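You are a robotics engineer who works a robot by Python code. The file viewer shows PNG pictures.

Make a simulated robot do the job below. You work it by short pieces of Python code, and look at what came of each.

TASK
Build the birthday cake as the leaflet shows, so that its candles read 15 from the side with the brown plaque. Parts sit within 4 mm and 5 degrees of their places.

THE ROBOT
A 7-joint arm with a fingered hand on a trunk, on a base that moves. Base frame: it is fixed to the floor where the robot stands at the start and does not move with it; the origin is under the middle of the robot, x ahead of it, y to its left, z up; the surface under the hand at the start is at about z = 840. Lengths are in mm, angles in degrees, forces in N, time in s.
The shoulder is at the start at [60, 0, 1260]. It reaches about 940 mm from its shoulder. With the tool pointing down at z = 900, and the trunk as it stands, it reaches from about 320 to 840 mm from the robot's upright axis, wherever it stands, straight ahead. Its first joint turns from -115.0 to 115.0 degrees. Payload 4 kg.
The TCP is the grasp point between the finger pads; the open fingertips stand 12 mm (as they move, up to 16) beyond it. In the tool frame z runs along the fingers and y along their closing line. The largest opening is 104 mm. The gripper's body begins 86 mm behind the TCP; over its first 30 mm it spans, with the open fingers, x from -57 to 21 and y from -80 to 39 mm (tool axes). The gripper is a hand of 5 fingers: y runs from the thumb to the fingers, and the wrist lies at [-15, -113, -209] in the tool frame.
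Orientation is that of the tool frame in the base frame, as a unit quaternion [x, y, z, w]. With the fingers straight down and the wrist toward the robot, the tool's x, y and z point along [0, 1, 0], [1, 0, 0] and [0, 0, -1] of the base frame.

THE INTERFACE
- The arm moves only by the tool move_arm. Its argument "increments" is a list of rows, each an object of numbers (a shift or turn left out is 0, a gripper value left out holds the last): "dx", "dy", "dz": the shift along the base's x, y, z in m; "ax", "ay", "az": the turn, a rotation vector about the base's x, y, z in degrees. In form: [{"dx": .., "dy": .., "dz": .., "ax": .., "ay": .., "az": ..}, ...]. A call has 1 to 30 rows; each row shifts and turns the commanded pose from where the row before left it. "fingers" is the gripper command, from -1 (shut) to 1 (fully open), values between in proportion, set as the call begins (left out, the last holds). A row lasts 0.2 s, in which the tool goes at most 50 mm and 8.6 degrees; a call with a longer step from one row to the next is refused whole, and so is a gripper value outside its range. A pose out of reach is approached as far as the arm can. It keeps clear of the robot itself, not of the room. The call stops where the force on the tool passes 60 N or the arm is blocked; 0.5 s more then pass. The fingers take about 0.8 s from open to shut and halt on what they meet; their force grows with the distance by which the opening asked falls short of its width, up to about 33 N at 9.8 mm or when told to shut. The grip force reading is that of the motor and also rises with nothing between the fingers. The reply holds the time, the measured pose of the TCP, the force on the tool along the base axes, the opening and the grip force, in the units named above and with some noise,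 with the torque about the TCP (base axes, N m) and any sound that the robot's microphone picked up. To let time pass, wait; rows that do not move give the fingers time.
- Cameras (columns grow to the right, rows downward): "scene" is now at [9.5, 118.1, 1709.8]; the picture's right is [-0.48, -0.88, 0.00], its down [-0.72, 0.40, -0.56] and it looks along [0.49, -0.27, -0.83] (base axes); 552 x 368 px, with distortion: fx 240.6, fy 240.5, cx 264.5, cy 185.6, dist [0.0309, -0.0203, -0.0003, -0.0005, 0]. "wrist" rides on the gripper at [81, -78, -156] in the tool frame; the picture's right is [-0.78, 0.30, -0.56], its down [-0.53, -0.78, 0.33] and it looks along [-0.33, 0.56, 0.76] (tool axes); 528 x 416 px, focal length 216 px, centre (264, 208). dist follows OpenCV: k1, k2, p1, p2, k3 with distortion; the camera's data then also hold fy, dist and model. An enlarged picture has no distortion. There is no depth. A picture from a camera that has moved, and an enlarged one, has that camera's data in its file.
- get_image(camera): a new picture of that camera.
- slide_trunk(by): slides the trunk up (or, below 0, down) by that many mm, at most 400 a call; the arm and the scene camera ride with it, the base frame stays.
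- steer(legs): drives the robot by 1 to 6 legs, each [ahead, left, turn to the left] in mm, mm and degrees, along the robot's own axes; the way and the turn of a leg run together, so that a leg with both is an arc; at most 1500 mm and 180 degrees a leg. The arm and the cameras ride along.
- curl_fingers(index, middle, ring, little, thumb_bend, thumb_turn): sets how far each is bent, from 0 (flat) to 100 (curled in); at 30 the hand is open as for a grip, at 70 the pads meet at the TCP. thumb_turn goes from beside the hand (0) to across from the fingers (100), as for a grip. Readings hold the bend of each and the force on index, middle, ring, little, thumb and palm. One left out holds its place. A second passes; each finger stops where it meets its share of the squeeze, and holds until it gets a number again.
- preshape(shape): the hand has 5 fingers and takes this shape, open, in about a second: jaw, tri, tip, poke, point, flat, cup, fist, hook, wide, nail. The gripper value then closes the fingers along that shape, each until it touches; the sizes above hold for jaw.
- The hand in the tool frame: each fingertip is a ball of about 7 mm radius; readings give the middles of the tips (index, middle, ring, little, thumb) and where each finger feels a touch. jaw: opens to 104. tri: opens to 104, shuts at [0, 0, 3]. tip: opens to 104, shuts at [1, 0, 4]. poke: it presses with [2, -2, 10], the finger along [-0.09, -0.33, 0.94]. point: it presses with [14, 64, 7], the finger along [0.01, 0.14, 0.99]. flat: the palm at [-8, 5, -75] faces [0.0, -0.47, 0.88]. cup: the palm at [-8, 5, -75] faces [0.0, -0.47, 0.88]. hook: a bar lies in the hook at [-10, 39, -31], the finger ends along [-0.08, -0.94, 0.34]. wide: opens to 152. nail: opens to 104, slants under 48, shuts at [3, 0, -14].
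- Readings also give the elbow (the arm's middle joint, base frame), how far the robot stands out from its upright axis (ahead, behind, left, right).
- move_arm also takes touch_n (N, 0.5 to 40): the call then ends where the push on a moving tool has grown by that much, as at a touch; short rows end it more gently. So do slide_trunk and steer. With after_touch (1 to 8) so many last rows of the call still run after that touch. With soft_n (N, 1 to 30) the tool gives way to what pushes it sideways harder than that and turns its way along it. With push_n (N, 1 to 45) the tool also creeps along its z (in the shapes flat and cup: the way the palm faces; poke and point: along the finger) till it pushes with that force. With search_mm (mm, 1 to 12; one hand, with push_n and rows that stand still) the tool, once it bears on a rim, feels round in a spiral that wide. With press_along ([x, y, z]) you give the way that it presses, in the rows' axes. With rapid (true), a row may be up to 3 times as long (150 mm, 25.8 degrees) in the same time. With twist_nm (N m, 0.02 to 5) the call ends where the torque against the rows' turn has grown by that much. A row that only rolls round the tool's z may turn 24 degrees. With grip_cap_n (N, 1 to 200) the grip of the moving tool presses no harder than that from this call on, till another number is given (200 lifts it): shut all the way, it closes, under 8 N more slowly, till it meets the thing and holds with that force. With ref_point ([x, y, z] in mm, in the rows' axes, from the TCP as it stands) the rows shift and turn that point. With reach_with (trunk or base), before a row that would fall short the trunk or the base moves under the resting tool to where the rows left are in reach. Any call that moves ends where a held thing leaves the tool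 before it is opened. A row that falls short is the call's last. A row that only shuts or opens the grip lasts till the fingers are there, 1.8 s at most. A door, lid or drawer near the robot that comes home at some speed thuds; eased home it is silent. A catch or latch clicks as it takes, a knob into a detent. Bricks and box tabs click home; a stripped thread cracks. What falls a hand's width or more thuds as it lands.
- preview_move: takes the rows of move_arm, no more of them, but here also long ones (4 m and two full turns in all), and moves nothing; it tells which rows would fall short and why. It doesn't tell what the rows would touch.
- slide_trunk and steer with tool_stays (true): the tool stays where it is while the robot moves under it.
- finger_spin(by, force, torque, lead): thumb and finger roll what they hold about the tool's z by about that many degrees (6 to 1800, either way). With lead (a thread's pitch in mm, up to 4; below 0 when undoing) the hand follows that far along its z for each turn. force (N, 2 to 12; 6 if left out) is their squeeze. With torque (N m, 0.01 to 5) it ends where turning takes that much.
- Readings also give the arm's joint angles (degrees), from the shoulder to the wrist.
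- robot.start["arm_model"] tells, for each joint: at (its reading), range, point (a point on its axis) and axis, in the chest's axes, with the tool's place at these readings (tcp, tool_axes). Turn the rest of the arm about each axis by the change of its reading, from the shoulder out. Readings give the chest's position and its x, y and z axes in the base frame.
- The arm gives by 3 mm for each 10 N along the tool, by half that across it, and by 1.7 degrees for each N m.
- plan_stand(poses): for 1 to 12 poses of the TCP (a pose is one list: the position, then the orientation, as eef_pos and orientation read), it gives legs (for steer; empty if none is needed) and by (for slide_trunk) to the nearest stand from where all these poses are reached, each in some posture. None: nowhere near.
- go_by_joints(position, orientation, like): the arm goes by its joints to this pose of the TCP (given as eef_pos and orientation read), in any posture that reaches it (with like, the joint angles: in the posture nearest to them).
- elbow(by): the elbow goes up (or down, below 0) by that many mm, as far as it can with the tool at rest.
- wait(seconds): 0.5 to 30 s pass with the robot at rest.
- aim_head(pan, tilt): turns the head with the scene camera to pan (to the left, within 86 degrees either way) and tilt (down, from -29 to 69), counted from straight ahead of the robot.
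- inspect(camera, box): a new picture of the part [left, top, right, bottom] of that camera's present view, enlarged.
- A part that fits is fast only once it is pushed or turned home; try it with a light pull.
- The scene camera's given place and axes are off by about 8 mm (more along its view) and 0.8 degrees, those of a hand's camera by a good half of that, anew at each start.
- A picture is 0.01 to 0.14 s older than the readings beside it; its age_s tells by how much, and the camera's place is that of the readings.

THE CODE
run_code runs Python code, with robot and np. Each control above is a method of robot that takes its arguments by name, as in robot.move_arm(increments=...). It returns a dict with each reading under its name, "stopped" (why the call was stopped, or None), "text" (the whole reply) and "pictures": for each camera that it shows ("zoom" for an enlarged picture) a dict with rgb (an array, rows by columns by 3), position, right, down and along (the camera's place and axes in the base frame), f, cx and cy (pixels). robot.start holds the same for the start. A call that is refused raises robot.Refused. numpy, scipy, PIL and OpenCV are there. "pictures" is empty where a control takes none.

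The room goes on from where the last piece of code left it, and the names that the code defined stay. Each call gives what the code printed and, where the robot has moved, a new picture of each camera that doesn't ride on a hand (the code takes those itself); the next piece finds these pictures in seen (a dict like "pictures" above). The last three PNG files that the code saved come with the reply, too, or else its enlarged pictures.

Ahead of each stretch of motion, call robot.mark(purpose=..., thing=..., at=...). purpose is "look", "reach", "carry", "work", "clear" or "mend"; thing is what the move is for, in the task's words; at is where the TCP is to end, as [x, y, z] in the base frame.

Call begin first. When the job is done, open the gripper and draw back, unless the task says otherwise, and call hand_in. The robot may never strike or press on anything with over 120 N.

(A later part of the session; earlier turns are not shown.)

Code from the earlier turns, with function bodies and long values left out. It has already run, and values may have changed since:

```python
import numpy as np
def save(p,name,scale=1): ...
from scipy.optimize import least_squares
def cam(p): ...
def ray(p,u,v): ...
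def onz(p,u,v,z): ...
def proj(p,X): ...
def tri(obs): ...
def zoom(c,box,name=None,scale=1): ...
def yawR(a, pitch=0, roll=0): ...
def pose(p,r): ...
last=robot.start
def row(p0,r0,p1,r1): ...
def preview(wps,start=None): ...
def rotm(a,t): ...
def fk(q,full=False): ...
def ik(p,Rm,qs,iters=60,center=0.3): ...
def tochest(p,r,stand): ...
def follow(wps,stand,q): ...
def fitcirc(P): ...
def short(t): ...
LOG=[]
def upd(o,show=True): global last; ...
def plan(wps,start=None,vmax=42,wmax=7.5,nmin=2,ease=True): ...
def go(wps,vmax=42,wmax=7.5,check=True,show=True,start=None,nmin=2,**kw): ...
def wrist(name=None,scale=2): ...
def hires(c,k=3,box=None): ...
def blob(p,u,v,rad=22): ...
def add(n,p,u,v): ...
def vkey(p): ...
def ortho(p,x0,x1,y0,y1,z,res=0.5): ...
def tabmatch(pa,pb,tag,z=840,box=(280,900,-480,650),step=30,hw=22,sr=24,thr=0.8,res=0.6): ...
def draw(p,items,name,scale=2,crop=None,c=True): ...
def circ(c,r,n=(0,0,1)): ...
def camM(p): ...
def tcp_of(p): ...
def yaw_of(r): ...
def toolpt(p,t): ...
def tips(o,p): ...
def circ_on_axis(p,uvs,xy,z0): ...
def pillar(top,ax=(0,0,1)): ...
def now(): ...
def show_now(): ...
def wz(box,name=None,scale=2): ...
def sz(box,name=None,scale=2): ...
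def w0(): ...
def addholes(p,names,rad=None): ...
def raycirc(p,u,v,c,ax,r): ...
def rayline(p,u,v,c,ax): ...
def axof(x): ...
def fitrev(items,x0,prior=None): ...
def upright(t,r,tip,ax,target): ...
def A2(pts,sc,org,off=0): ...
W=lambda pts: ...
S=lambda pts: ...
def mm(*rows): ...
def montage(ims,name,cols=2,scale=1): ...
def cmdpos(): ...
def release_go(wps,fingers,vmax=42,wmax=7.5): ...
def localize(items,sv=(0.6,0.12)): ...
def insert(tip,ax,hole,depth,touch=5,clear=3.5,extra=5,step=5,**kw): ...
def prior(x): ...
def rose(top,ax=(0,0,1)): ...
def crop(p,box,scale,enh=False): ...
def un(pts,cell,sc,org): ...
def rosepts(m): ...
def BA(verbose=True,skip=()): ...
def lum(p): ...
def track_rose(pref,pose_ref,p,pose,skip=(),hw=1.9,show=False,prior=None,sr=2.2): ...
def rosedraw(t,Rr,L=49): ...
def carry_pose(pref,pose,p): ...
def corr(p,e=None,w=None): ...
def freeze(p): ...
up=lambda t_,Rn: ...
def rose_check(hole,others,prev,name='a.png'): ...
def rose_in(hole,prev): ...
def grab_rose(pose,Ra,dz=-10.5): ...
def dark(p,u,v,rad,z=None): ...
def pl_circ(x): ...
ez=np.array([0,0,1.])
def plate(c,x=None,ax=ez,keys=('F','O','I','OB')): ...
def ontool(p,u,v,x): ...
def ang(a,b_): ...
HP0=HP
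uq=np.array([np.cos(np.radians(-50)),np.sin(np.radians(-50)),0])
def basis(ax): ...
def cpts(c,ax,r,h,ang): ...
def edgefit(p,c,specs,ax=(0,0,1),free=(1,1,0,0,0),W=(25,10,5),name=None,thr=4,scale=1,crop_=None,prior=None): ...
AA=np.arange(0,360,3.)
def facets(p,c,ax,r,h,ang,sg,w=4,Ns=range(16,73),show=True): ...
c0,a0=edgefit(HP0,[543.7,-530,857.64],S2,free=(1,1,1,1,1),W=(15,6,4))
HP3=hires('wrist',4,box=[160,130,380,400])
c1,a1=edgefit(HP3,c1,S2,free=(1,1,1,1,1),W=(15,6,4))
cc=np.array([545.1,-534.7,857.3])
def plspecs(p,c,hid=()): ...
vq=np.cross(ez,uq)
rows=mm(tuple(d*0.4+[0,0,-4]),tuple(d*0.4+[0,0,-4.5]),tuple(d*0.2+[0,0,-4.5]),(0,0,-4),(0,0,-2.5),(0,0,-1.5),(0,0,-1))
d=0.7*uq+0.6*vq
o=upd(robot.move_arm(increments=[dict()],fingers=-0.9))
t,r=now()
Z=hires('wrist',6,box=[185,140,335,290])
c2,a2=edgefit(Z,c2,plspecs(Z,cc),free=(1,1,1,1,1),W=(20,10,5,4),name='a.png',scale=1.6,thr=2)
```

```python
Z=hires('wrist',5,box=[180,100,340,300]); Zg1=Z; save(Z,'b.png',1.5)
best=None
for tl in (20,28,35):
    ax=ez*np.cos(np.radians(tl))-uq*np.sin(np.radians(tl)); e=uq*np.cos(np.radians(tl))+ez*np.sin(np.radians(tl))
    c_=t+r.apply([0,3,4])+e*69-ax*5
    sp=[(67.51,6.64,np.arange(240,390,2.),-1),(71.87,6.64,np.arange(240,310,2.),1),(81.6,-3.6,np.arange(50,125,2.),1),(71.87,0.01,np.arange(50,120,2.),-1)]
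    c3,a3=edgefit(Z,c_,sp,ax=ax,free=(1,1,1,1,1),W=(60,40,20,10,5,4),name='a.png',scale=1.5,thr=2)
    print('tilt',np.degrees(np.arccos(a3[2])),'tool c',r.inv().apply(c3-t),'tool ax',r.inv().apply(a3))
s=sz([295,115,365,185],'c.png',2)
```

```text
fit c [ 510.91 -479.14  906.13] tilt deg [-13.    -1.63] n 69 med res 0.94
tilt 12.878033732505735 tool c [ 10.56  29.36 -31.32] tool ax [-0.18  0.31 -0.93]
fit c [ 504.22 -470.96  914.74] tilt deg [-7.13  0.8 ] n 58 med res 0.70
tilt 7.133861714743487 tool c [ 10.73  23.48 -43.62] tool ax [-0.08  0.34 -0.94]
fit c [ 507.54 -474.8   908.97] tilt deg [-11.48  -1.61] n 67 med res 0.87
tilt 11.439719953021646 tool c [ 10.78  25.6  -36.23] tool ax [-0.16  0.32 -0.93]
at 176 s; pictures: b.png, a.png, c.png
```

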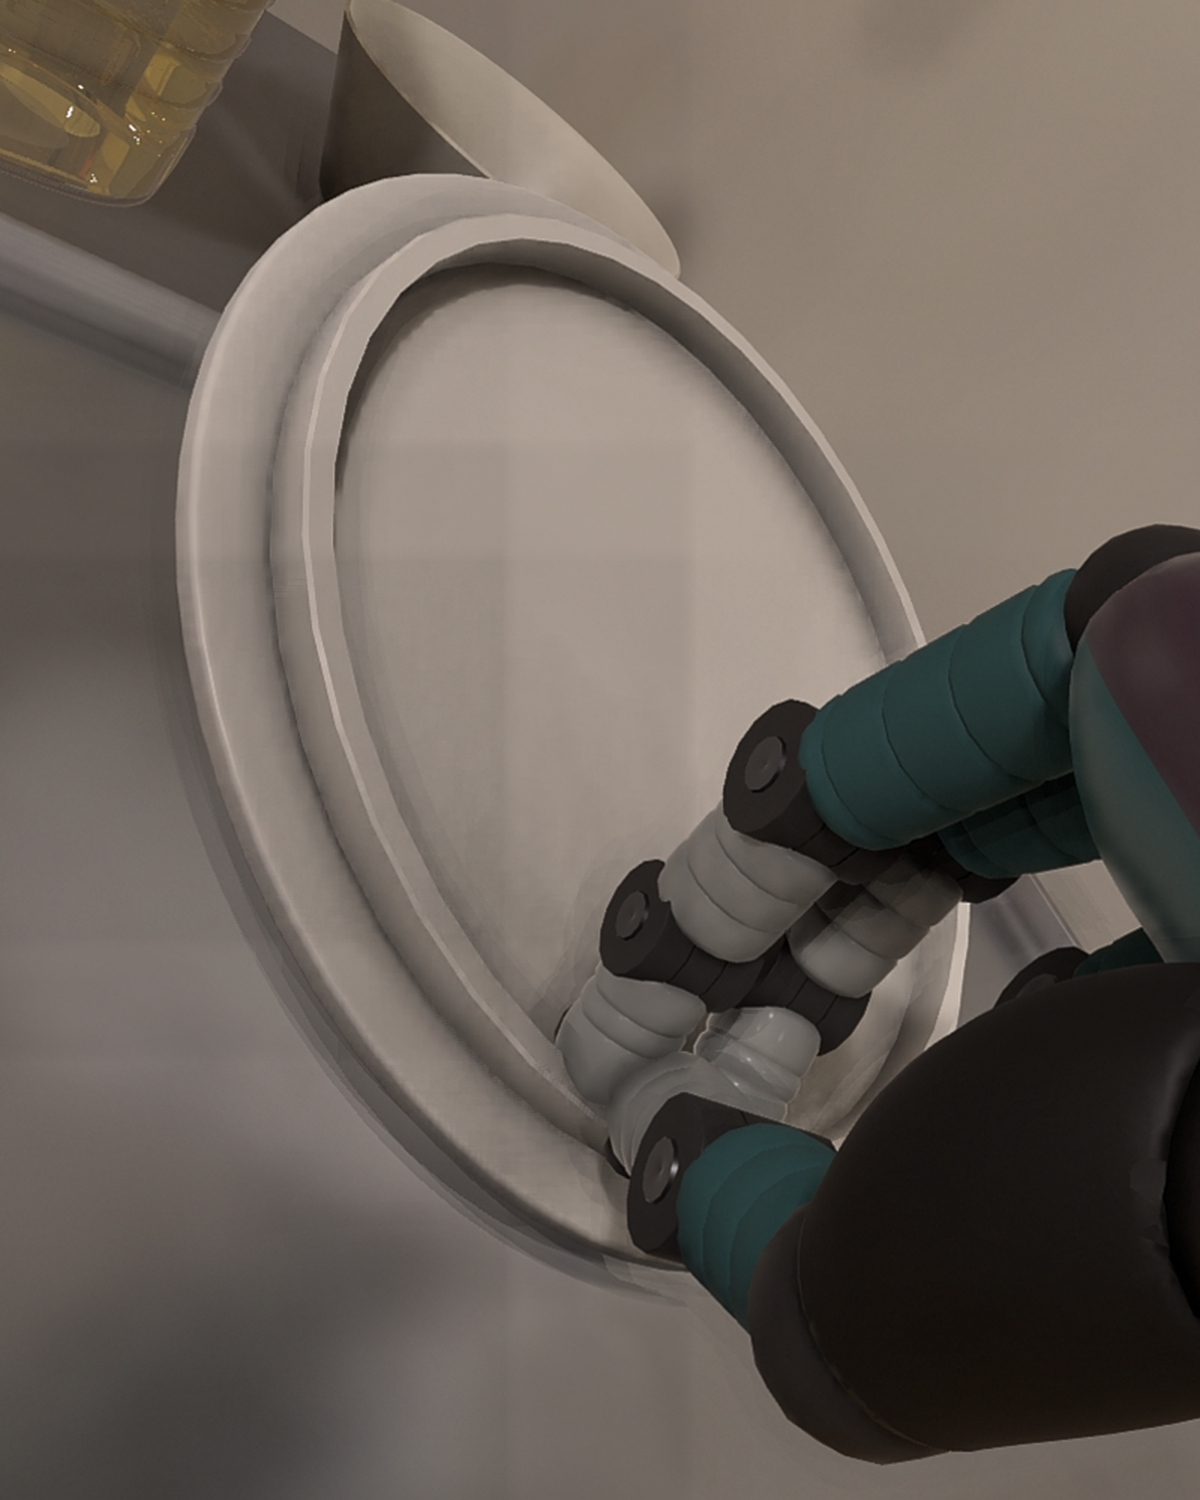

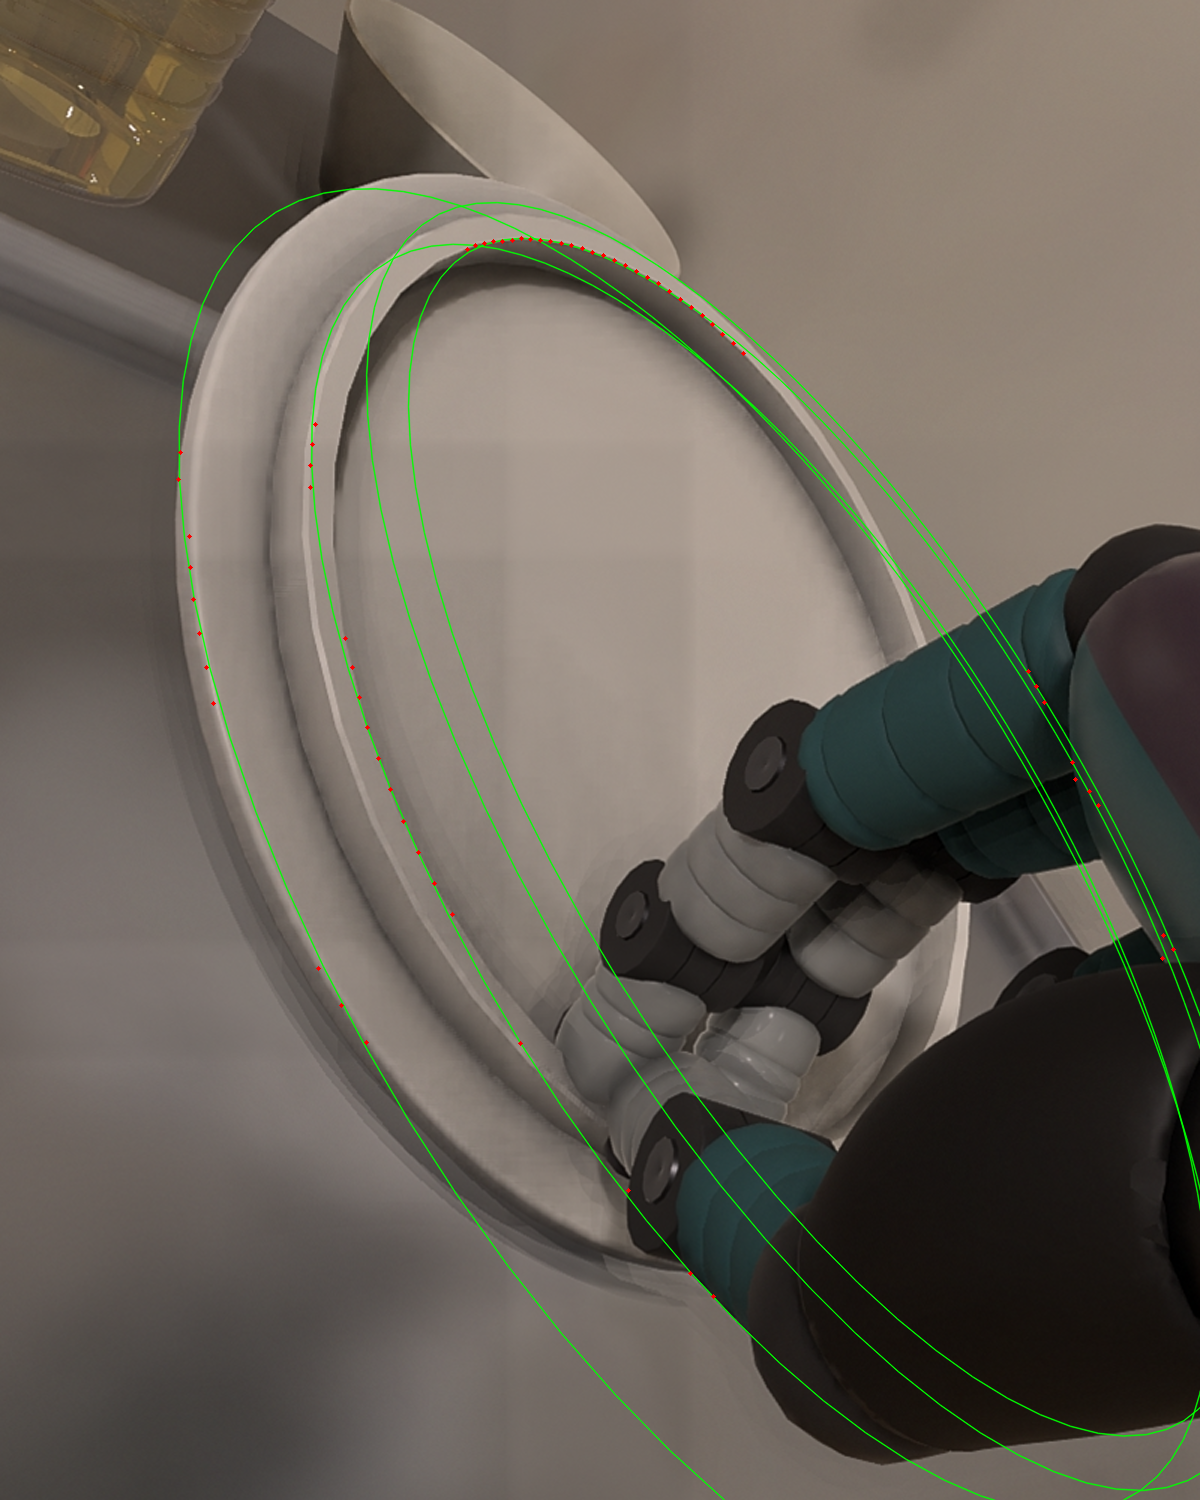

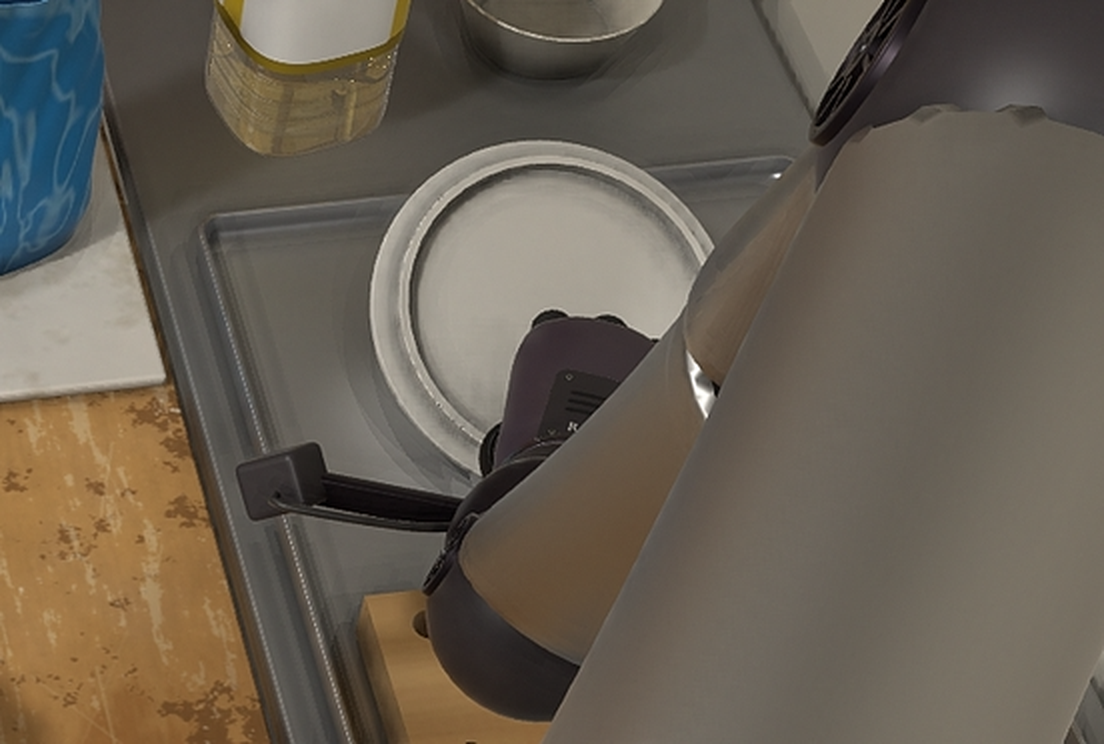

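```python
def manfit(p,groups,c,ax):
    q=corr(p)
    def f(x):
        A=np.array([x[3],x[4],1]);A/=np.linalg.norm(A); out=[]
        for rr,h,pts in groups:
            uv=proj(q,cpts(x[:3],A,rr,h,np.arange(0,360,0.25)))
            for P in pts: out.append(np.min(np.linalg.norm(uv-P,axis=1)))
        return out
    s=least_squares(f,np.r_[c,ax[0]/ax[2],ax[1]/ax[2]],x_scale=[1,1,1,.01,.01],diff_step=1e-3); x=s.x; A=np.array([x[3],x[4],1]);A/=np.linalg.norm(A)
    print('manfit',x[:3].round(1),A.round(3),'res',np.round(s.fun,1)); return x[:3],A
I_=np.array([(530,239),(430,270),(370,340),(335,470),(335,560),(350,680),(400,850),(470,980),(700,312),(800,420),(870,550),(912,645)])/1.5
F_=np.array([(430,173),(290,220)])/1.5
FB_=np.array([(176,520),(200,760),(290,1000),(450,1180)])/1.5
tl=22; ax=ez*np.cos(np.radians(tl))-uq*np.sin(np.radians(tl)); e=uq*np.cos(np.radians(tl))+ez*np.sin(np.radians(tl))
c3,a3=manfit(Z,[(67.51,6.64,I_),(82,-0.7,F_),(81.6,-3.6,FB_)],t+r.apply([0,3,8])+e*69,ax)
sp=[(67.51,6.64,np.arange(240,390,2.),-1),(71.87,6.64,np.arange(240,300,2.),1),(81.6,-3.6,np.arange(50,125,2.),1),(71.87,0.01,np.arange(50,120,2.),-1)]
c3,a3=edgefit(Z,c3,sp,ax=a3,free=(1,1,1,1,1),W=(8,5,4),name='a.png',scale=1.5,thr=2)
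print('tilt',np.degrees(np.arccos(a3[2])),'tool c',r.inv().apply(c3-t),'tool ax',r.inv().apply(a3))
def inplate(X,c,a):
    d=np.array(X)-c; h=d@a; return np.linalg.norm(d-h*a).round(1),h.round(1)
for i in (0,1,4): print('tip',i,'(radius,height)',inplate(t+r.apply(last['fingertips'][i]),c3,a3),'touch',inplate(t+r.apply(last['touch'][i]),c3,a3))
P=cpts(c3,a3,82,-3.6,np.arange(0,360,2.)); print('lowest flange',P[:,2].min())
for a in (113.4,23.4,-66.6,-156.6):
    s_=cpts(c3,a3,59.5,-14,np.array([a]))[0]; print('socket',a,s_.round(1),'lowest',s_[2]-9.3*np.sqrt(1-a3[2]**2))
```

```text
manfit [ 546.8 -520.3  879.6] [-0.42  0.1   0.9 ] res [1.2 1.4 2.  0.3 2.4 2.2 1.3 2.9 1.6 2.1 1.  2.1 3.8 3.  3.1 0.9 4.9 2.7]
fit c [ 550.56 -525.49  878.89] tilt deg [-25.07   7.39] n 143 med res 0.32
tilt 24.52283390758812 tool c [11.09 72.87 19.36] tool ax [-0.22  0.08 -0.97]
tip 0 (radius,height) (np.float64(66.9), np.float64(12.7)) touch (np.float64(71.0), np.float64(11.9))
tip 1 (radius,height) (np.float64(67.6), np.float64(16.7)) touch (np.float64(71.1), np.float64(13.4))
tip 4 (radius,height) (np.float64(73.1), np.float64(17.1)) touch (np.float64(72.1), np.float64(12.2))
lowest flange 841.5886088036444
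socket 113.4 [ 537.  -472.9  850.8] lowest 846.9558511966488
socket 23.4 [ 607.3 -503.7  885.5] lowest 881.6496693545121
socket -66.6 [ 575.2 -581.4  881.5] lowest 877.6363965926739
socket -156.6 [ 505.  -550.6  846.8] lowest 842.9425784348107
at 176 s; pictures: a.png
```

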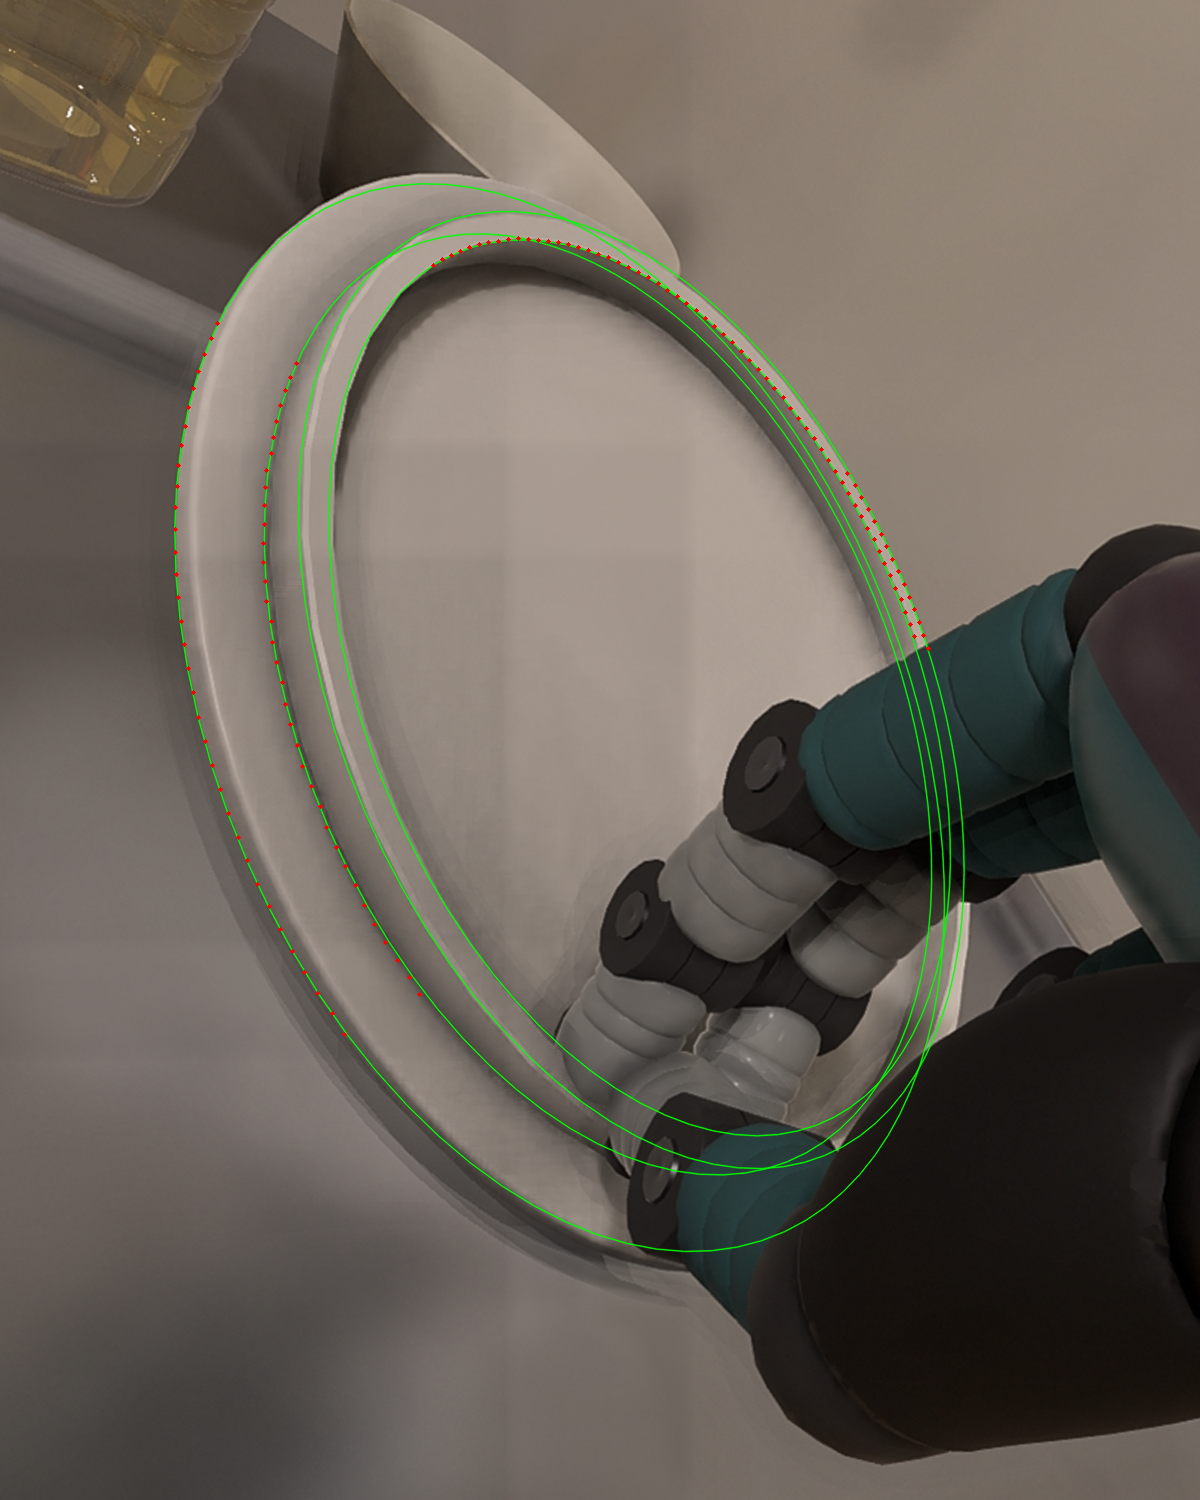

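```python
robot.mark(purpose='mend',thing='plate',at=[502,-478,876])
hd=np.array([np.cos(np.radians(-20)),np.sin(np.radians(-20)),0])
rows=[(0,0,0.7),(0,0,0.7)]+[tuple(hd*0.6+[0,0,0.55])]*12+[(0,0,0.8)]*4
o=upd(robot.move_arm(increments=mm(*rows)))
print(o['fingertips'],o.get('mean force'))
t,r=now(); show_now()
Z=hires('wrist',5,box=[180,100,340,300]); save(Z,'b.png',1.3)
```

```text
t 178.3 stop stopped in row 11: the held thing left the tool; the commanded pose is now the measured one pos [500.1, -475.0, 870.1] yaw -50.3 z-axis [ 0.28 -0.32 -0.91] F [1.7, 0.4, 3.8] T [-0.02, 0.04, 0.02] w 4.8 gf 0.0 ff [0.4, 2.6, 0.0, 0.1, 0.7, 0.0] q [ 59.  77.  14.  85.   2. -43. -16.]
    touch [[8.7, 3.7, 5.9], [-9.5, 7.7, 7.2], None, None, [1.9, -10.9, 9.0]]
[[9.4, 9.5, 5.3], [-8.0, 9.7, 3.8], [-24.5, -7.3, -57.5], [-36.9, -9.3, -62.7], [0.7, -15.0, 4.6]] None
now [ 501.23 -477.68  869.2 ] yaw -50.23 tilt [ 15.99 -18.43]
at 178 s; pictures: scene, b.png
```

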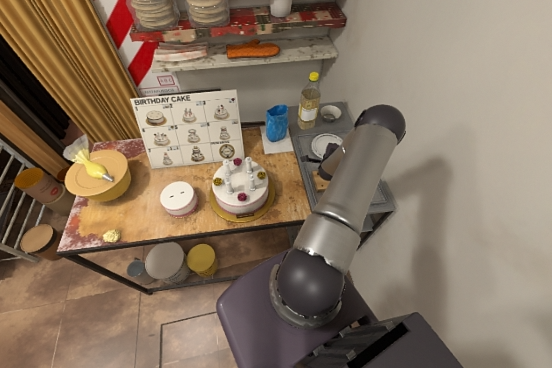

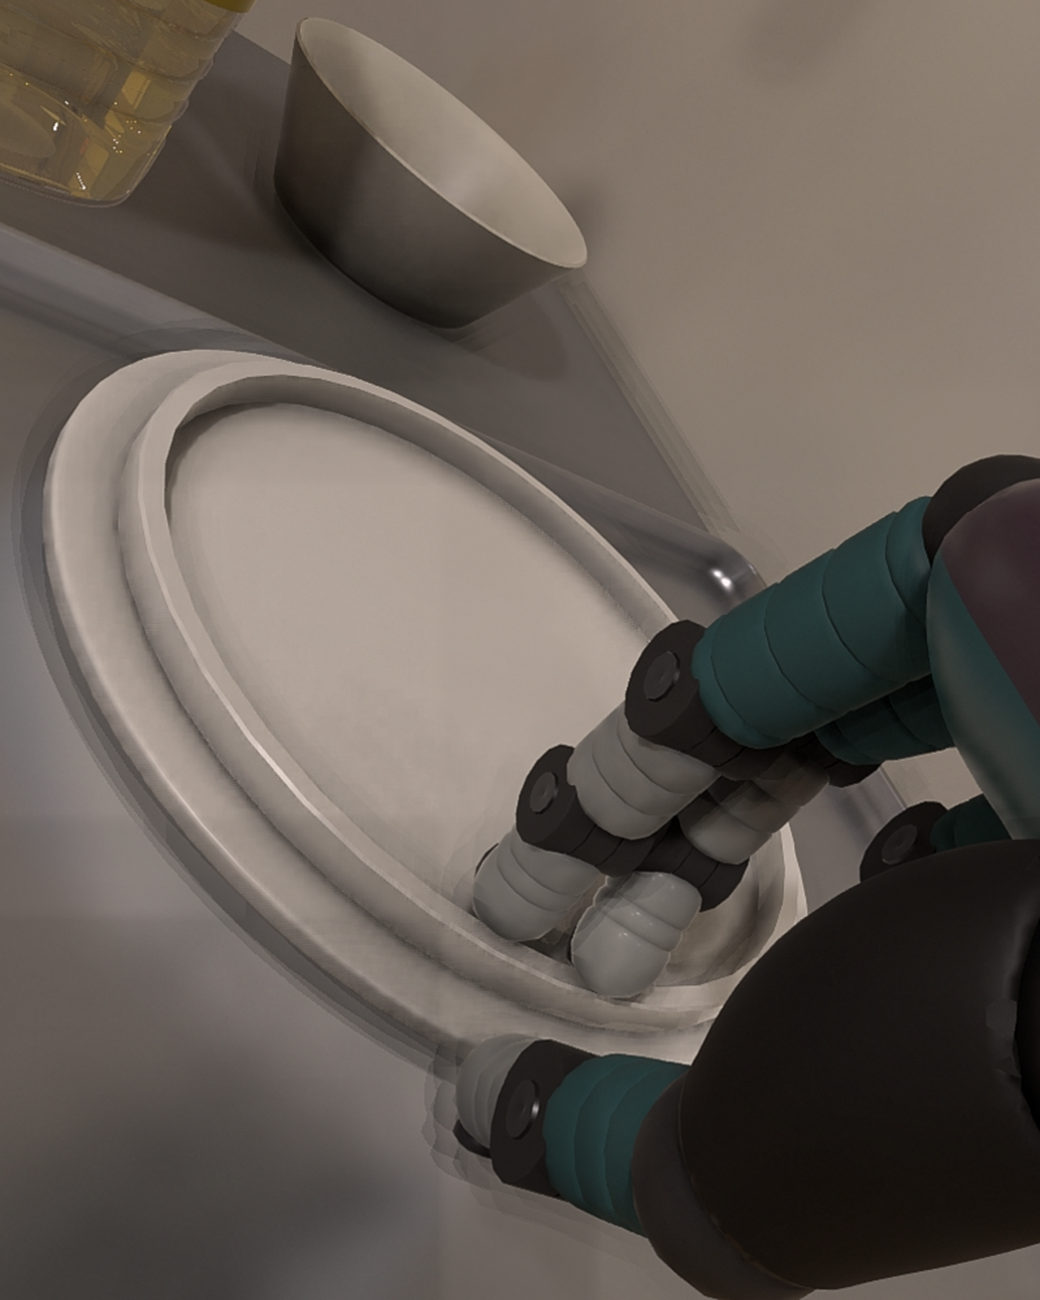

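```python
c3,a3=edgefit(Z,np.array([547,-533,859.]),plspecs(Z,cc),free=(1,1,1,1,1),W=(30,15,8,5,4),thr=2,prior=(8,8,4,.1,.1))
_,r=now(); c=cmdpos(); print(c)
Rp=yawR(-50)
robot.mark(purpose='mend',thing='plate',at=[float(c3[0]),float(c3[1]),868])
o=upd(robot.move_arm(increments=mm((0,0,1.5),(0,0,2),(0,0,3),(0,0,5))))
if not o['stopped']:
    _,r=now(); c=cmdpos()
    o=go([(c+uq*15+[0,0,22],yawR(-50,pitch=-19)),(np.r_[c3[:2],896],Rp)],vmax=18,wmax=4.5,start=(c,r))
show_now()
HP=hires('wrist',4,box=[150,130,370,400]); save(HP,'b.png',1.3)
```

```text
fit c [ 552.84 -534.4   857.31] tilt deg [-5.65 -1.68] n 138 med res 0.93
[ 500.67 -476.36  869.28]
t 180.0 stop None pos [499.9, -475.7, 880.9] yaw -50.4 z-axis [ 0.28 -0.32 -0.91] F [0.0, -0.7, 0.4] T [-0.03, 0.01, 0.01] w 4.5 gf 0.1 ff [0.1, 0.0, 0.0, 0.1, 0.0, 0.0] q [ 59.  76.  14.  86.   2. -43. -16.]
t 182.1 stop None pos [553.2, -533.6, 897.4] yaw -50.1 z-axis [ 0.01 -0.   -1.  ] F [-1.2, -0.6, -0.6] T [0.03, -0.01, 0.01] w 4.5 gf 0.1 ff [0.0, 0.1, 0.1, 0.1, 0.1, 0.0] q [ 43.  78. -11.  52.  26.  13. -15.]
now [ 551.79 -534.67  897.04] yaw -50.20 tilt [ 0.22 -0.15]
at 182 s; pictures: scene, b.png
```

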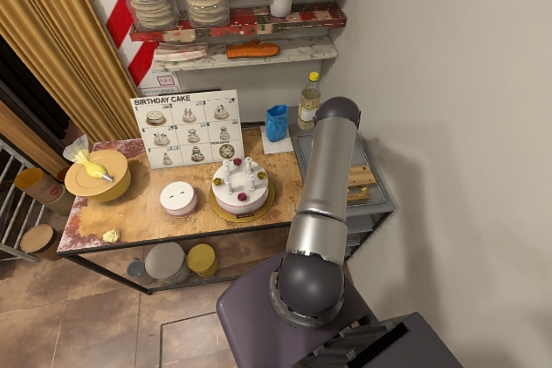

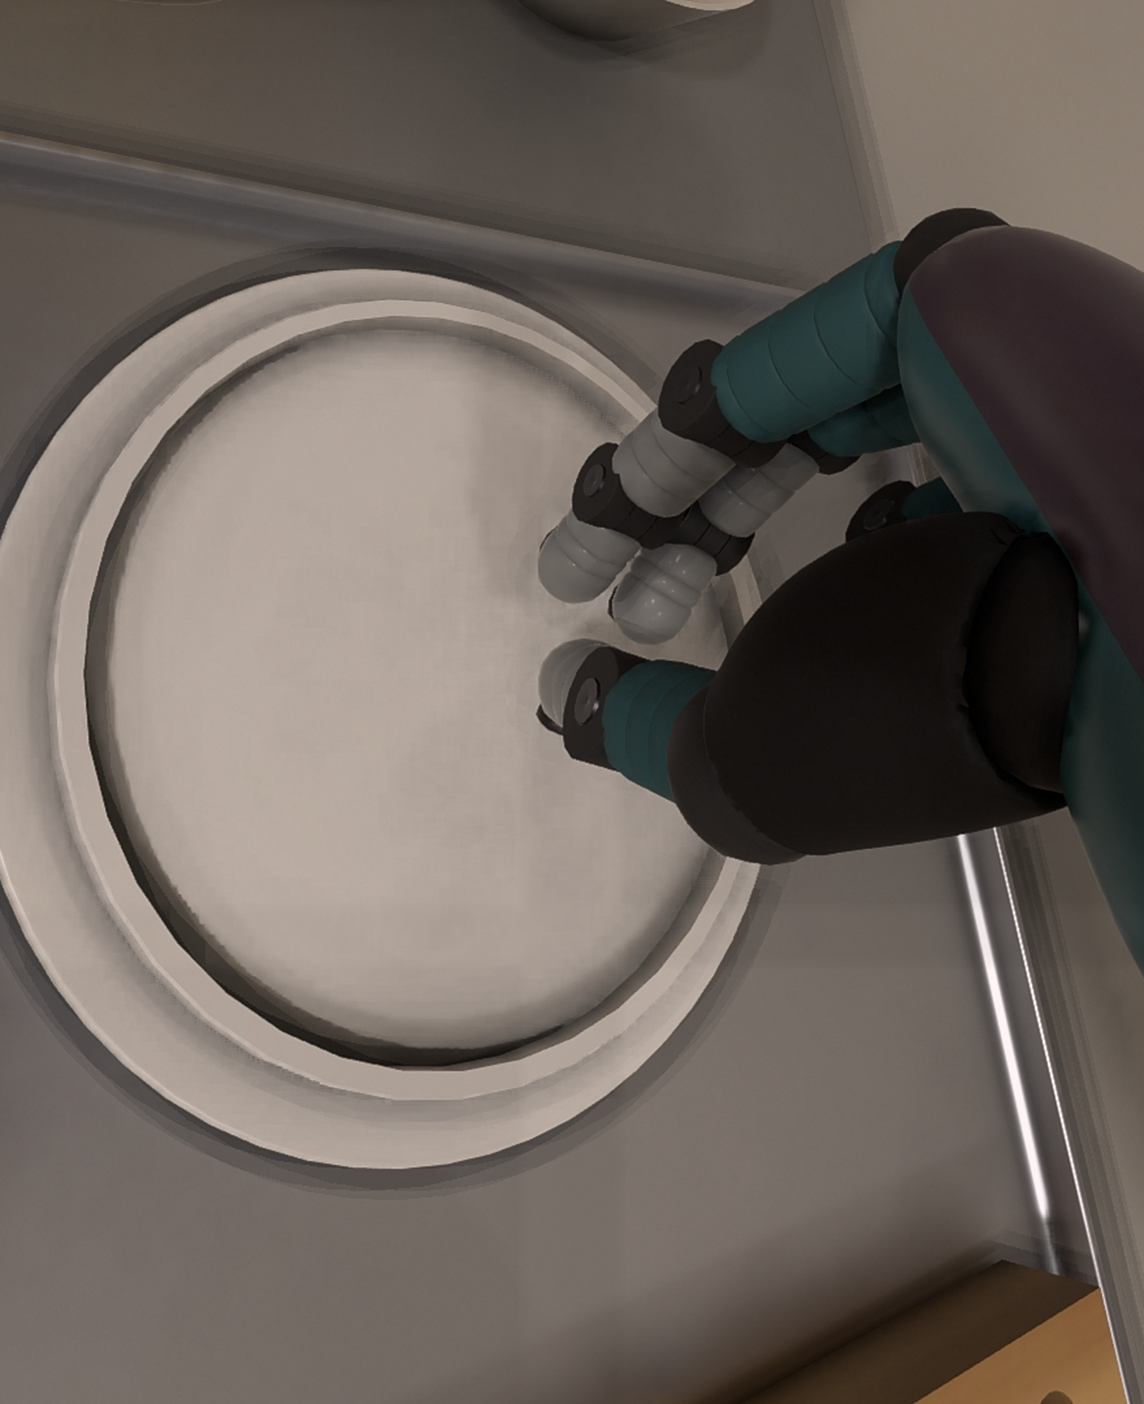

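```python
print(last['fingertips'],last['bend'])
c4,a4=edgefit(HP,np.array([553,-534,857.4]),[(82.04,0,AA,1),(67.51,6.64,np.arange(-10,170,3.),-1)],free=(1,1,0,0,0),W=(40,20,10,5),name='a.png',scale=1.3)
c4,a4=edgefit(HP,c4,[(82.04,0,AA,1),(67.51,6.64,np.arange(-10,170,3.),-1)],free=(1,1,1,1,1),W=(5,4))
Z1=facets(HP,c4,a4,67.51,6.64,np.arange(-10,170,0.4),-1)
t,r=now(); print(c4-t)
for o in LOG[-12:]: print(o['time'],o['gripper_width'],o['bend'],[o['fingertips'][i] for i in (0,1,4)])
```

```text
[[8.2, 8.8, 4.3], [-8.0, 9.7, 3.8], [-24.8, -7.2, -56.2], [-35.8, -7.7, -61.7], [0.4, -10.1, 2.7]] [68.0, 68.0, 95.0, 96.0, 69.0, 100.0]
fit c [ 556.7  -526.63  857.4 ] tilt deg [0. 0.] n 145 med res 0.99
fit c [ 556.72 -526.6   858.08] tilt deg [0.12 0.3 ] n 144 med res 0.26
N 40 amp 0.081 phase deg -2.21 {37: np.float64(0.017), 38: np.float64(0.02), 39: np.float64(0.075), 40: np.float64(0.081), 41: np.float64(0.029), 42: np.float64(0.019), 43: np.float64(0.016)}
[  4.93   8.07 -38.96]
162.9 144.7 [18.0, 18.0, 19.0, 10.0, 0.0, 100.0] [[5.3, 78.0, -10.8], [-10.9, 79.9, -9.7], [0.2, -80.1, -11.7]]
164.1 143.9 [19.0, 19.0, 20.0, 12.0, 0.0, 100.0] [[5.9, 76.9, -9.6], [-11.4, 79.1, -10.6], [1.3, -77.9, -10.1]]
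166.5 134.2 [24.0, 22.0, 23.0, 14.0, 0.0, 100.0] [[5.1, 70.2, -5.9], [-10.9, 73.4, -5.5], [0.0, -70.1, -4.9]]
167.6 129.4 [23.0, 23.0, 22.0, 14.0, 0.0, 100.0] [[5.9, 71.4, -5.5], [-10.6, 71.6, -4.7], [0.1, -72.2, -6.1]]
168.5 101.5 [30.0, 30.0, 92.0, 92.0, 30.0, 97.0] [[9.1, 60.2, 1.6], [-9.4, 60.1, 3.1], [0.7, -59.8, 2.3]]
170.7 28.8 [60.0, 59.0, 95.0, 96.0, 58.0, 100.0] [[9.2, 20.3, 4.0], [-9.4, 20.5, 4.1], [-0.3, -21.1, 2.5]]
172.8 27.0 [59.0, 59.0, 95.0, 96.0, 61.0, 100.0] [[8.9, 20.4, 3.2], [-8.7, 22.0, 3.8], [-0.3, -21.1, 2.5]]
174.5 16.8 [63.0, 63.0, 99.0, 100.0, 64.0, 100.0] [[9.4, 16.2, 4.0], [-8.5, 16.0, 3.7], [-1.0, -14.6, 1.7]]
175.8 9.9 [71.0, 70.0, 99.0, 100.0, 73.0, 100.0] [[7.4, 7.2, 1.9], [-8.2, 8.4, 1.5], [0.3, 1.5, -1.4]]
178.3 4.8 [66.0, 67.0, 96.0, 97.0, 69.0, 100.0] [[9.4, 9.5, 5.3], [-8.0, 9.7, 3.8], [0.7, -15.0, 4.6]]
180.0 4.5 [68.0, 68.0, 95.0, 96.0, 69.0, 100.0] [[8.2, 8.8, 4.3], [-8.0, 9.7, 3.8], [0.4, -10.1, 2.7]]
182.1 4.5 [68.0, 68.0, 95.0, 96.0, 69.0, 100.0] [[8.2, 8.8, 4.3], [-8.0, 9.7, 3.8], [0.4, -10.1, 2.7]]
at 182 s; pictures: a.png
```

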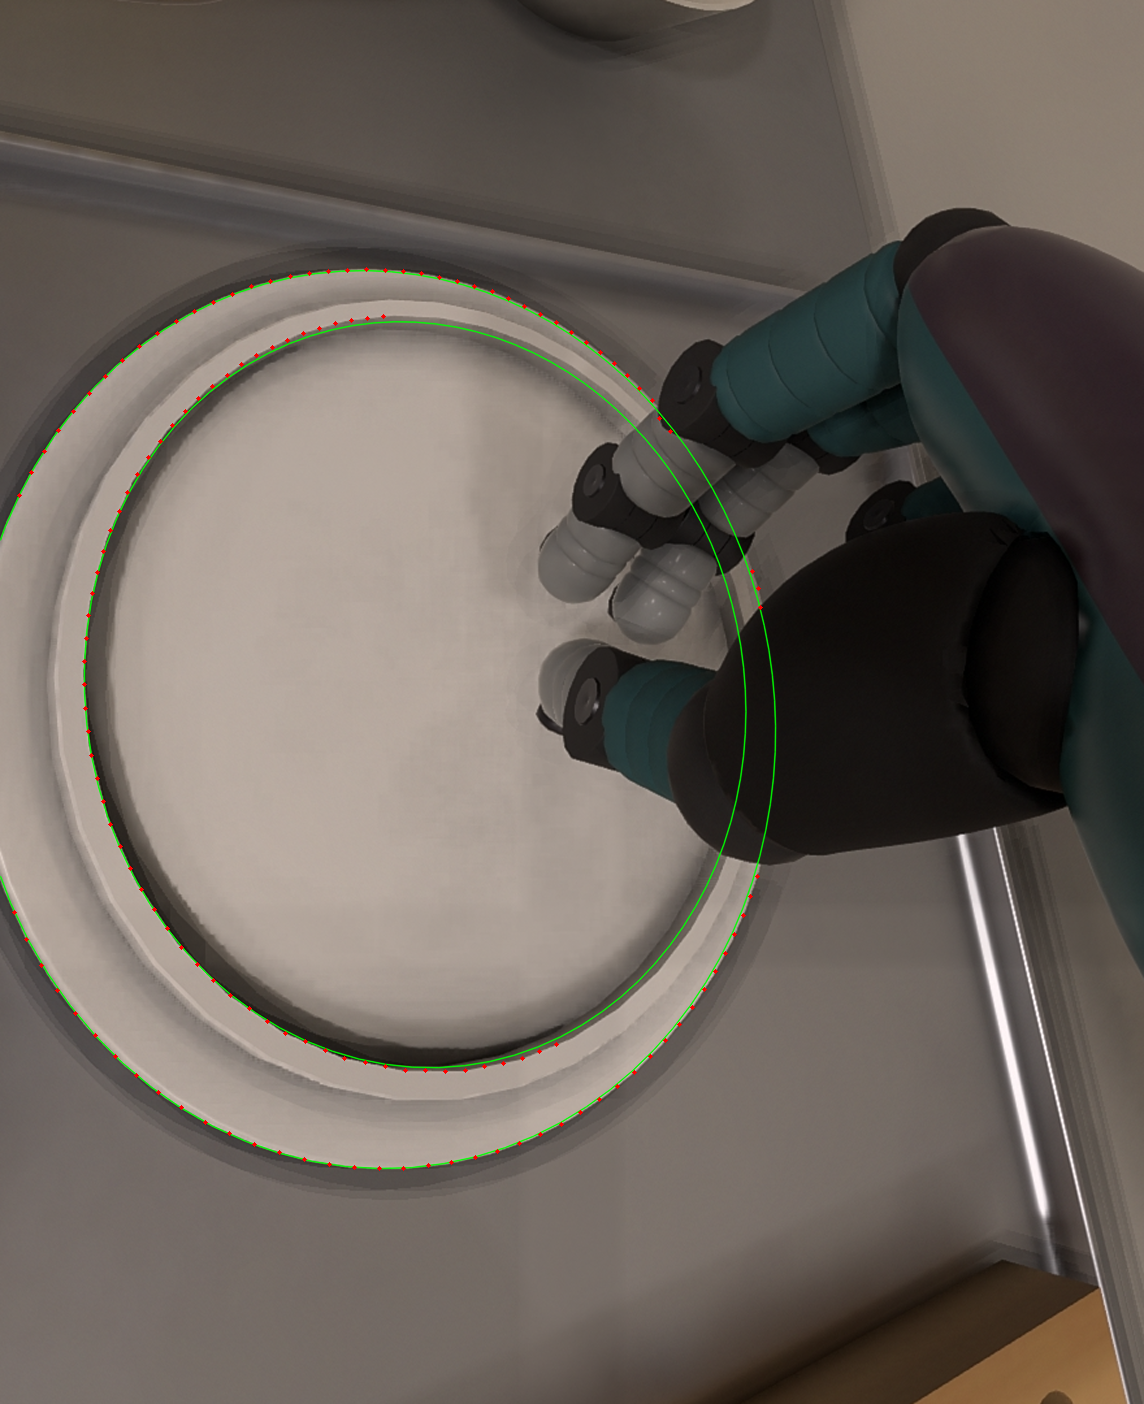

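```python
HP4=hires('wrist',4,box=[135,165,320,370])
c4,a4=edgefit(HP4,c4,[(82.04,0,AA,1),(67.51,6.64,np.arange(-10,170,3.),-1)],free=(1,1,1,1,1),W=(5,4))
def spec(p,c,a,r,h,ang,sg):
    Zs=facets(p,c,a,r,h,ang,sg,Ns=range(16,130),show=False)
    top=sorted(Zs,key=lambda n:-abs(Zs[n]))[:5]
    print([(n,round(abs(Zs[n]),3),round(np.degrees(np.angle(Zs[n]))/n,2)) for n in top])
    return Zs
for nm,p_,c_,a_,ang in (('HP0',HP0,c0,a0,np.arange(-35,115,0.3)),('HP3',HP3,c1,a1,np.arange(-30,185,0.3)),('now',HP4,c4,a4,np.arange(-35,180,0.3))):
    print(nm); spec(p_,c_,a_,82.04,0,ang,1)
save(HP4,'a.png',1.6)
```

```text
fit c [ 556.73 -526.59  858.08] tilt deg [0.13 0.31] n 158 med res 0.29
HP0
[(64, np.float64(0.034), np.float64(1.46)), (65, np.float64(0.026), np.float64(2.11)), (63, np.float64(0.021), np.float64(0.94)), (61, np.float64(0.015), np.float64(1.69)), (128, np.float64(0.012), np.float64(1.36))]
HP3
[(64, np.float64(0.036), np.float64(1.1)), (63, np.float64(0.017), np.float64(-0.38)), (65, np.float64(0.015), np.float64(2.07)), (62, np.float64(0.014), np.float64(2.24)), (19, np.float64(0.013), np.float64(2.6))]
now
[(64, np.float64(0.036), np.float64(0.03)), (63, np.float64(0.021), np.float64(-1.14)), (65, np.float64(0.017), np.float64(1.16)), (61, np.float64(0.01), np.float64(-0.73)), (128, np.float64(0.008), np.float64(0.15))]
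at 182 s; pictures: a.png
```

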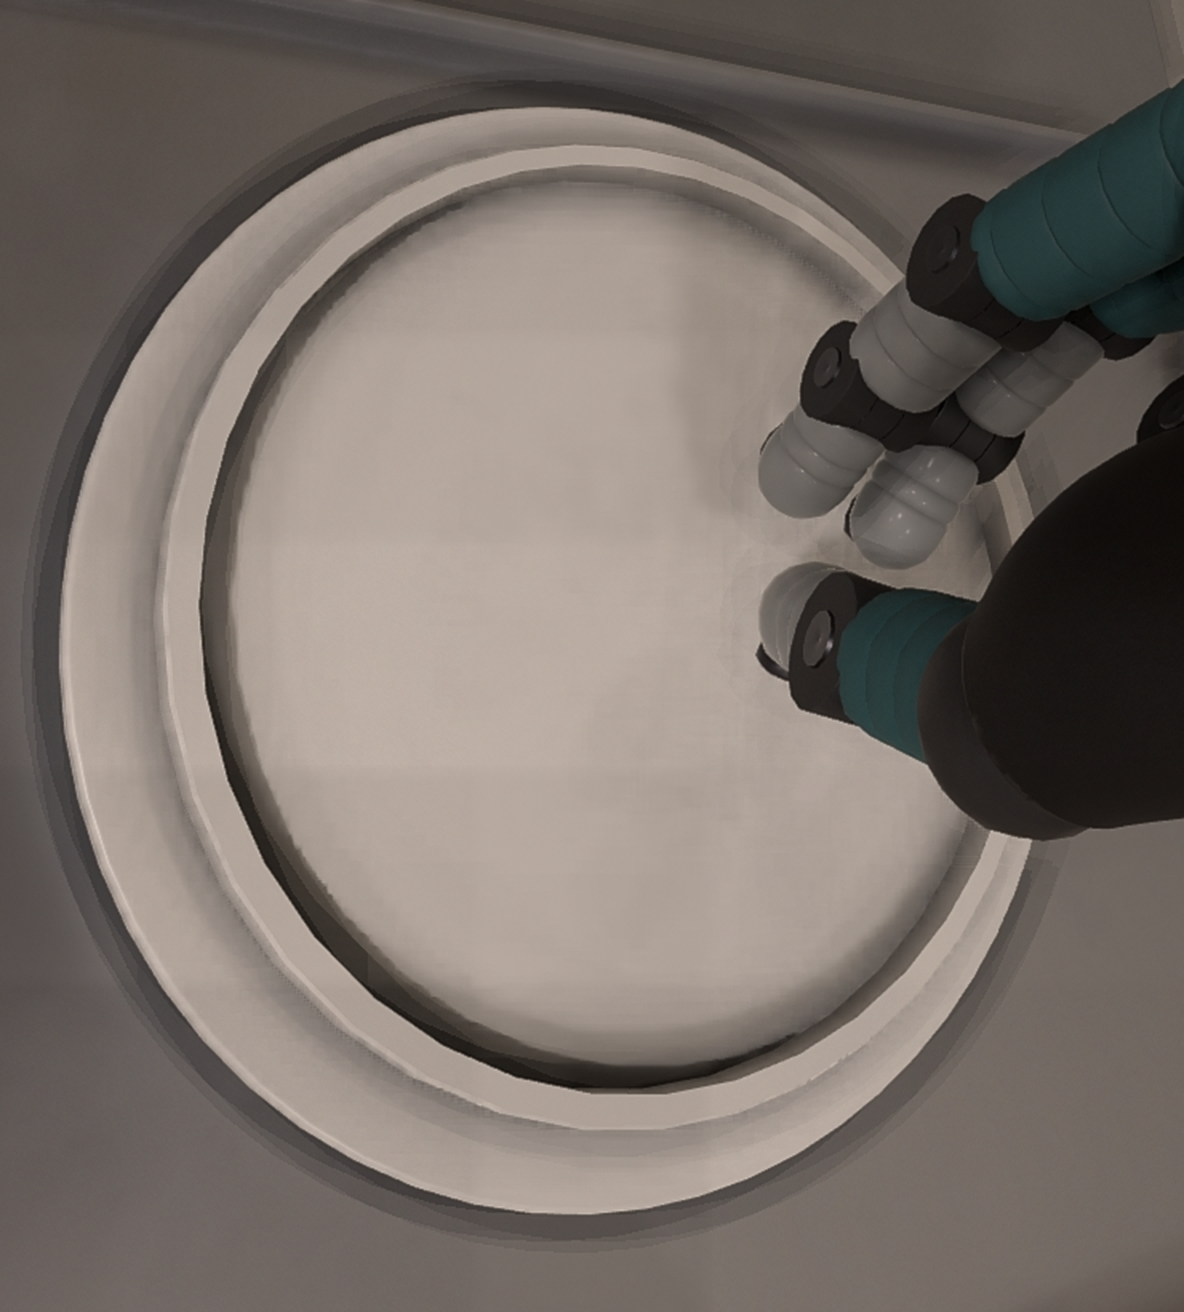

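```python
robot.mark(purpose='reach',thing='plate',at=[556.7,-526.6,868])
t,r=now(); d=c4-t; d[2]=0
rows=[tuple(d*0.25+[0,0,-2]),tuple(d*0.35+[0,0,-4]),tuple(d*0.3+[0,0,-4.5]),tuple(d*0.1+[0,0,-4.5]),(0,0,-4.5),(0,0,-3.5),(0,0,-2)]+[(0,0,-1)]*9
o=upd(robot.move_arm(increments=mm(*rows),fingers=92/52-1,touch_n=2,grip_cap_n=200))
print(o['fingertips']); show_now()
HP=hires('wrist',4,box=[160,130,380,400])
S3=[(82.04,0,AA,1),(67.51,6.64,np.arange(-10,110,3.),-1)]
c5,a5=edgefit(HP,c4,S3,free=(1,1,1,1,1),W=(15,6,4),name='a.png',scale=1.4)
t,r=now(); print('plate in tool',r.inv().apply(c5-t))
```

```text
t 184.7 stop stopped in row 11: the force on the tool changed by as much as was asked; the commanded pose now lies on the row's line, as far along as the tool got pos [558.4, -525.5, 870.2] yaw -50.1 z-axis [ 0.01 -0.01 -1.  ] F [-0.5, 0.4, 1.2] T [-0.03, -0.06, 0.01] w 92.2 gf 0.1 ff [0.0, 1.1, 0.0, 0.0, 0.0, 0.1] q [ 42.  82. -11.  51.  26.  12. -14.]
    touch [None, [-12.5, 53.9, 11.7], None, None, None]
[[9.2, 53.5, 3.2], [-7.6, 53.8, 3.7], [-24.8, -7.2, -56.2], [-35.8, -7.7, -61.7], [-0.4, -54.0, 3.0]]
now [ 558.56 -527.79  869.84] yaw -50.23 tilt [ 0.41 -0.27]
fit c [ 558.33 -526.52  857.07] tilt deg [0.03 0.18] n 136 med res 0.49
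plate in tool [ 0.6  -1.24 12.76]
at 185 s; pictures: scene, a.png
```

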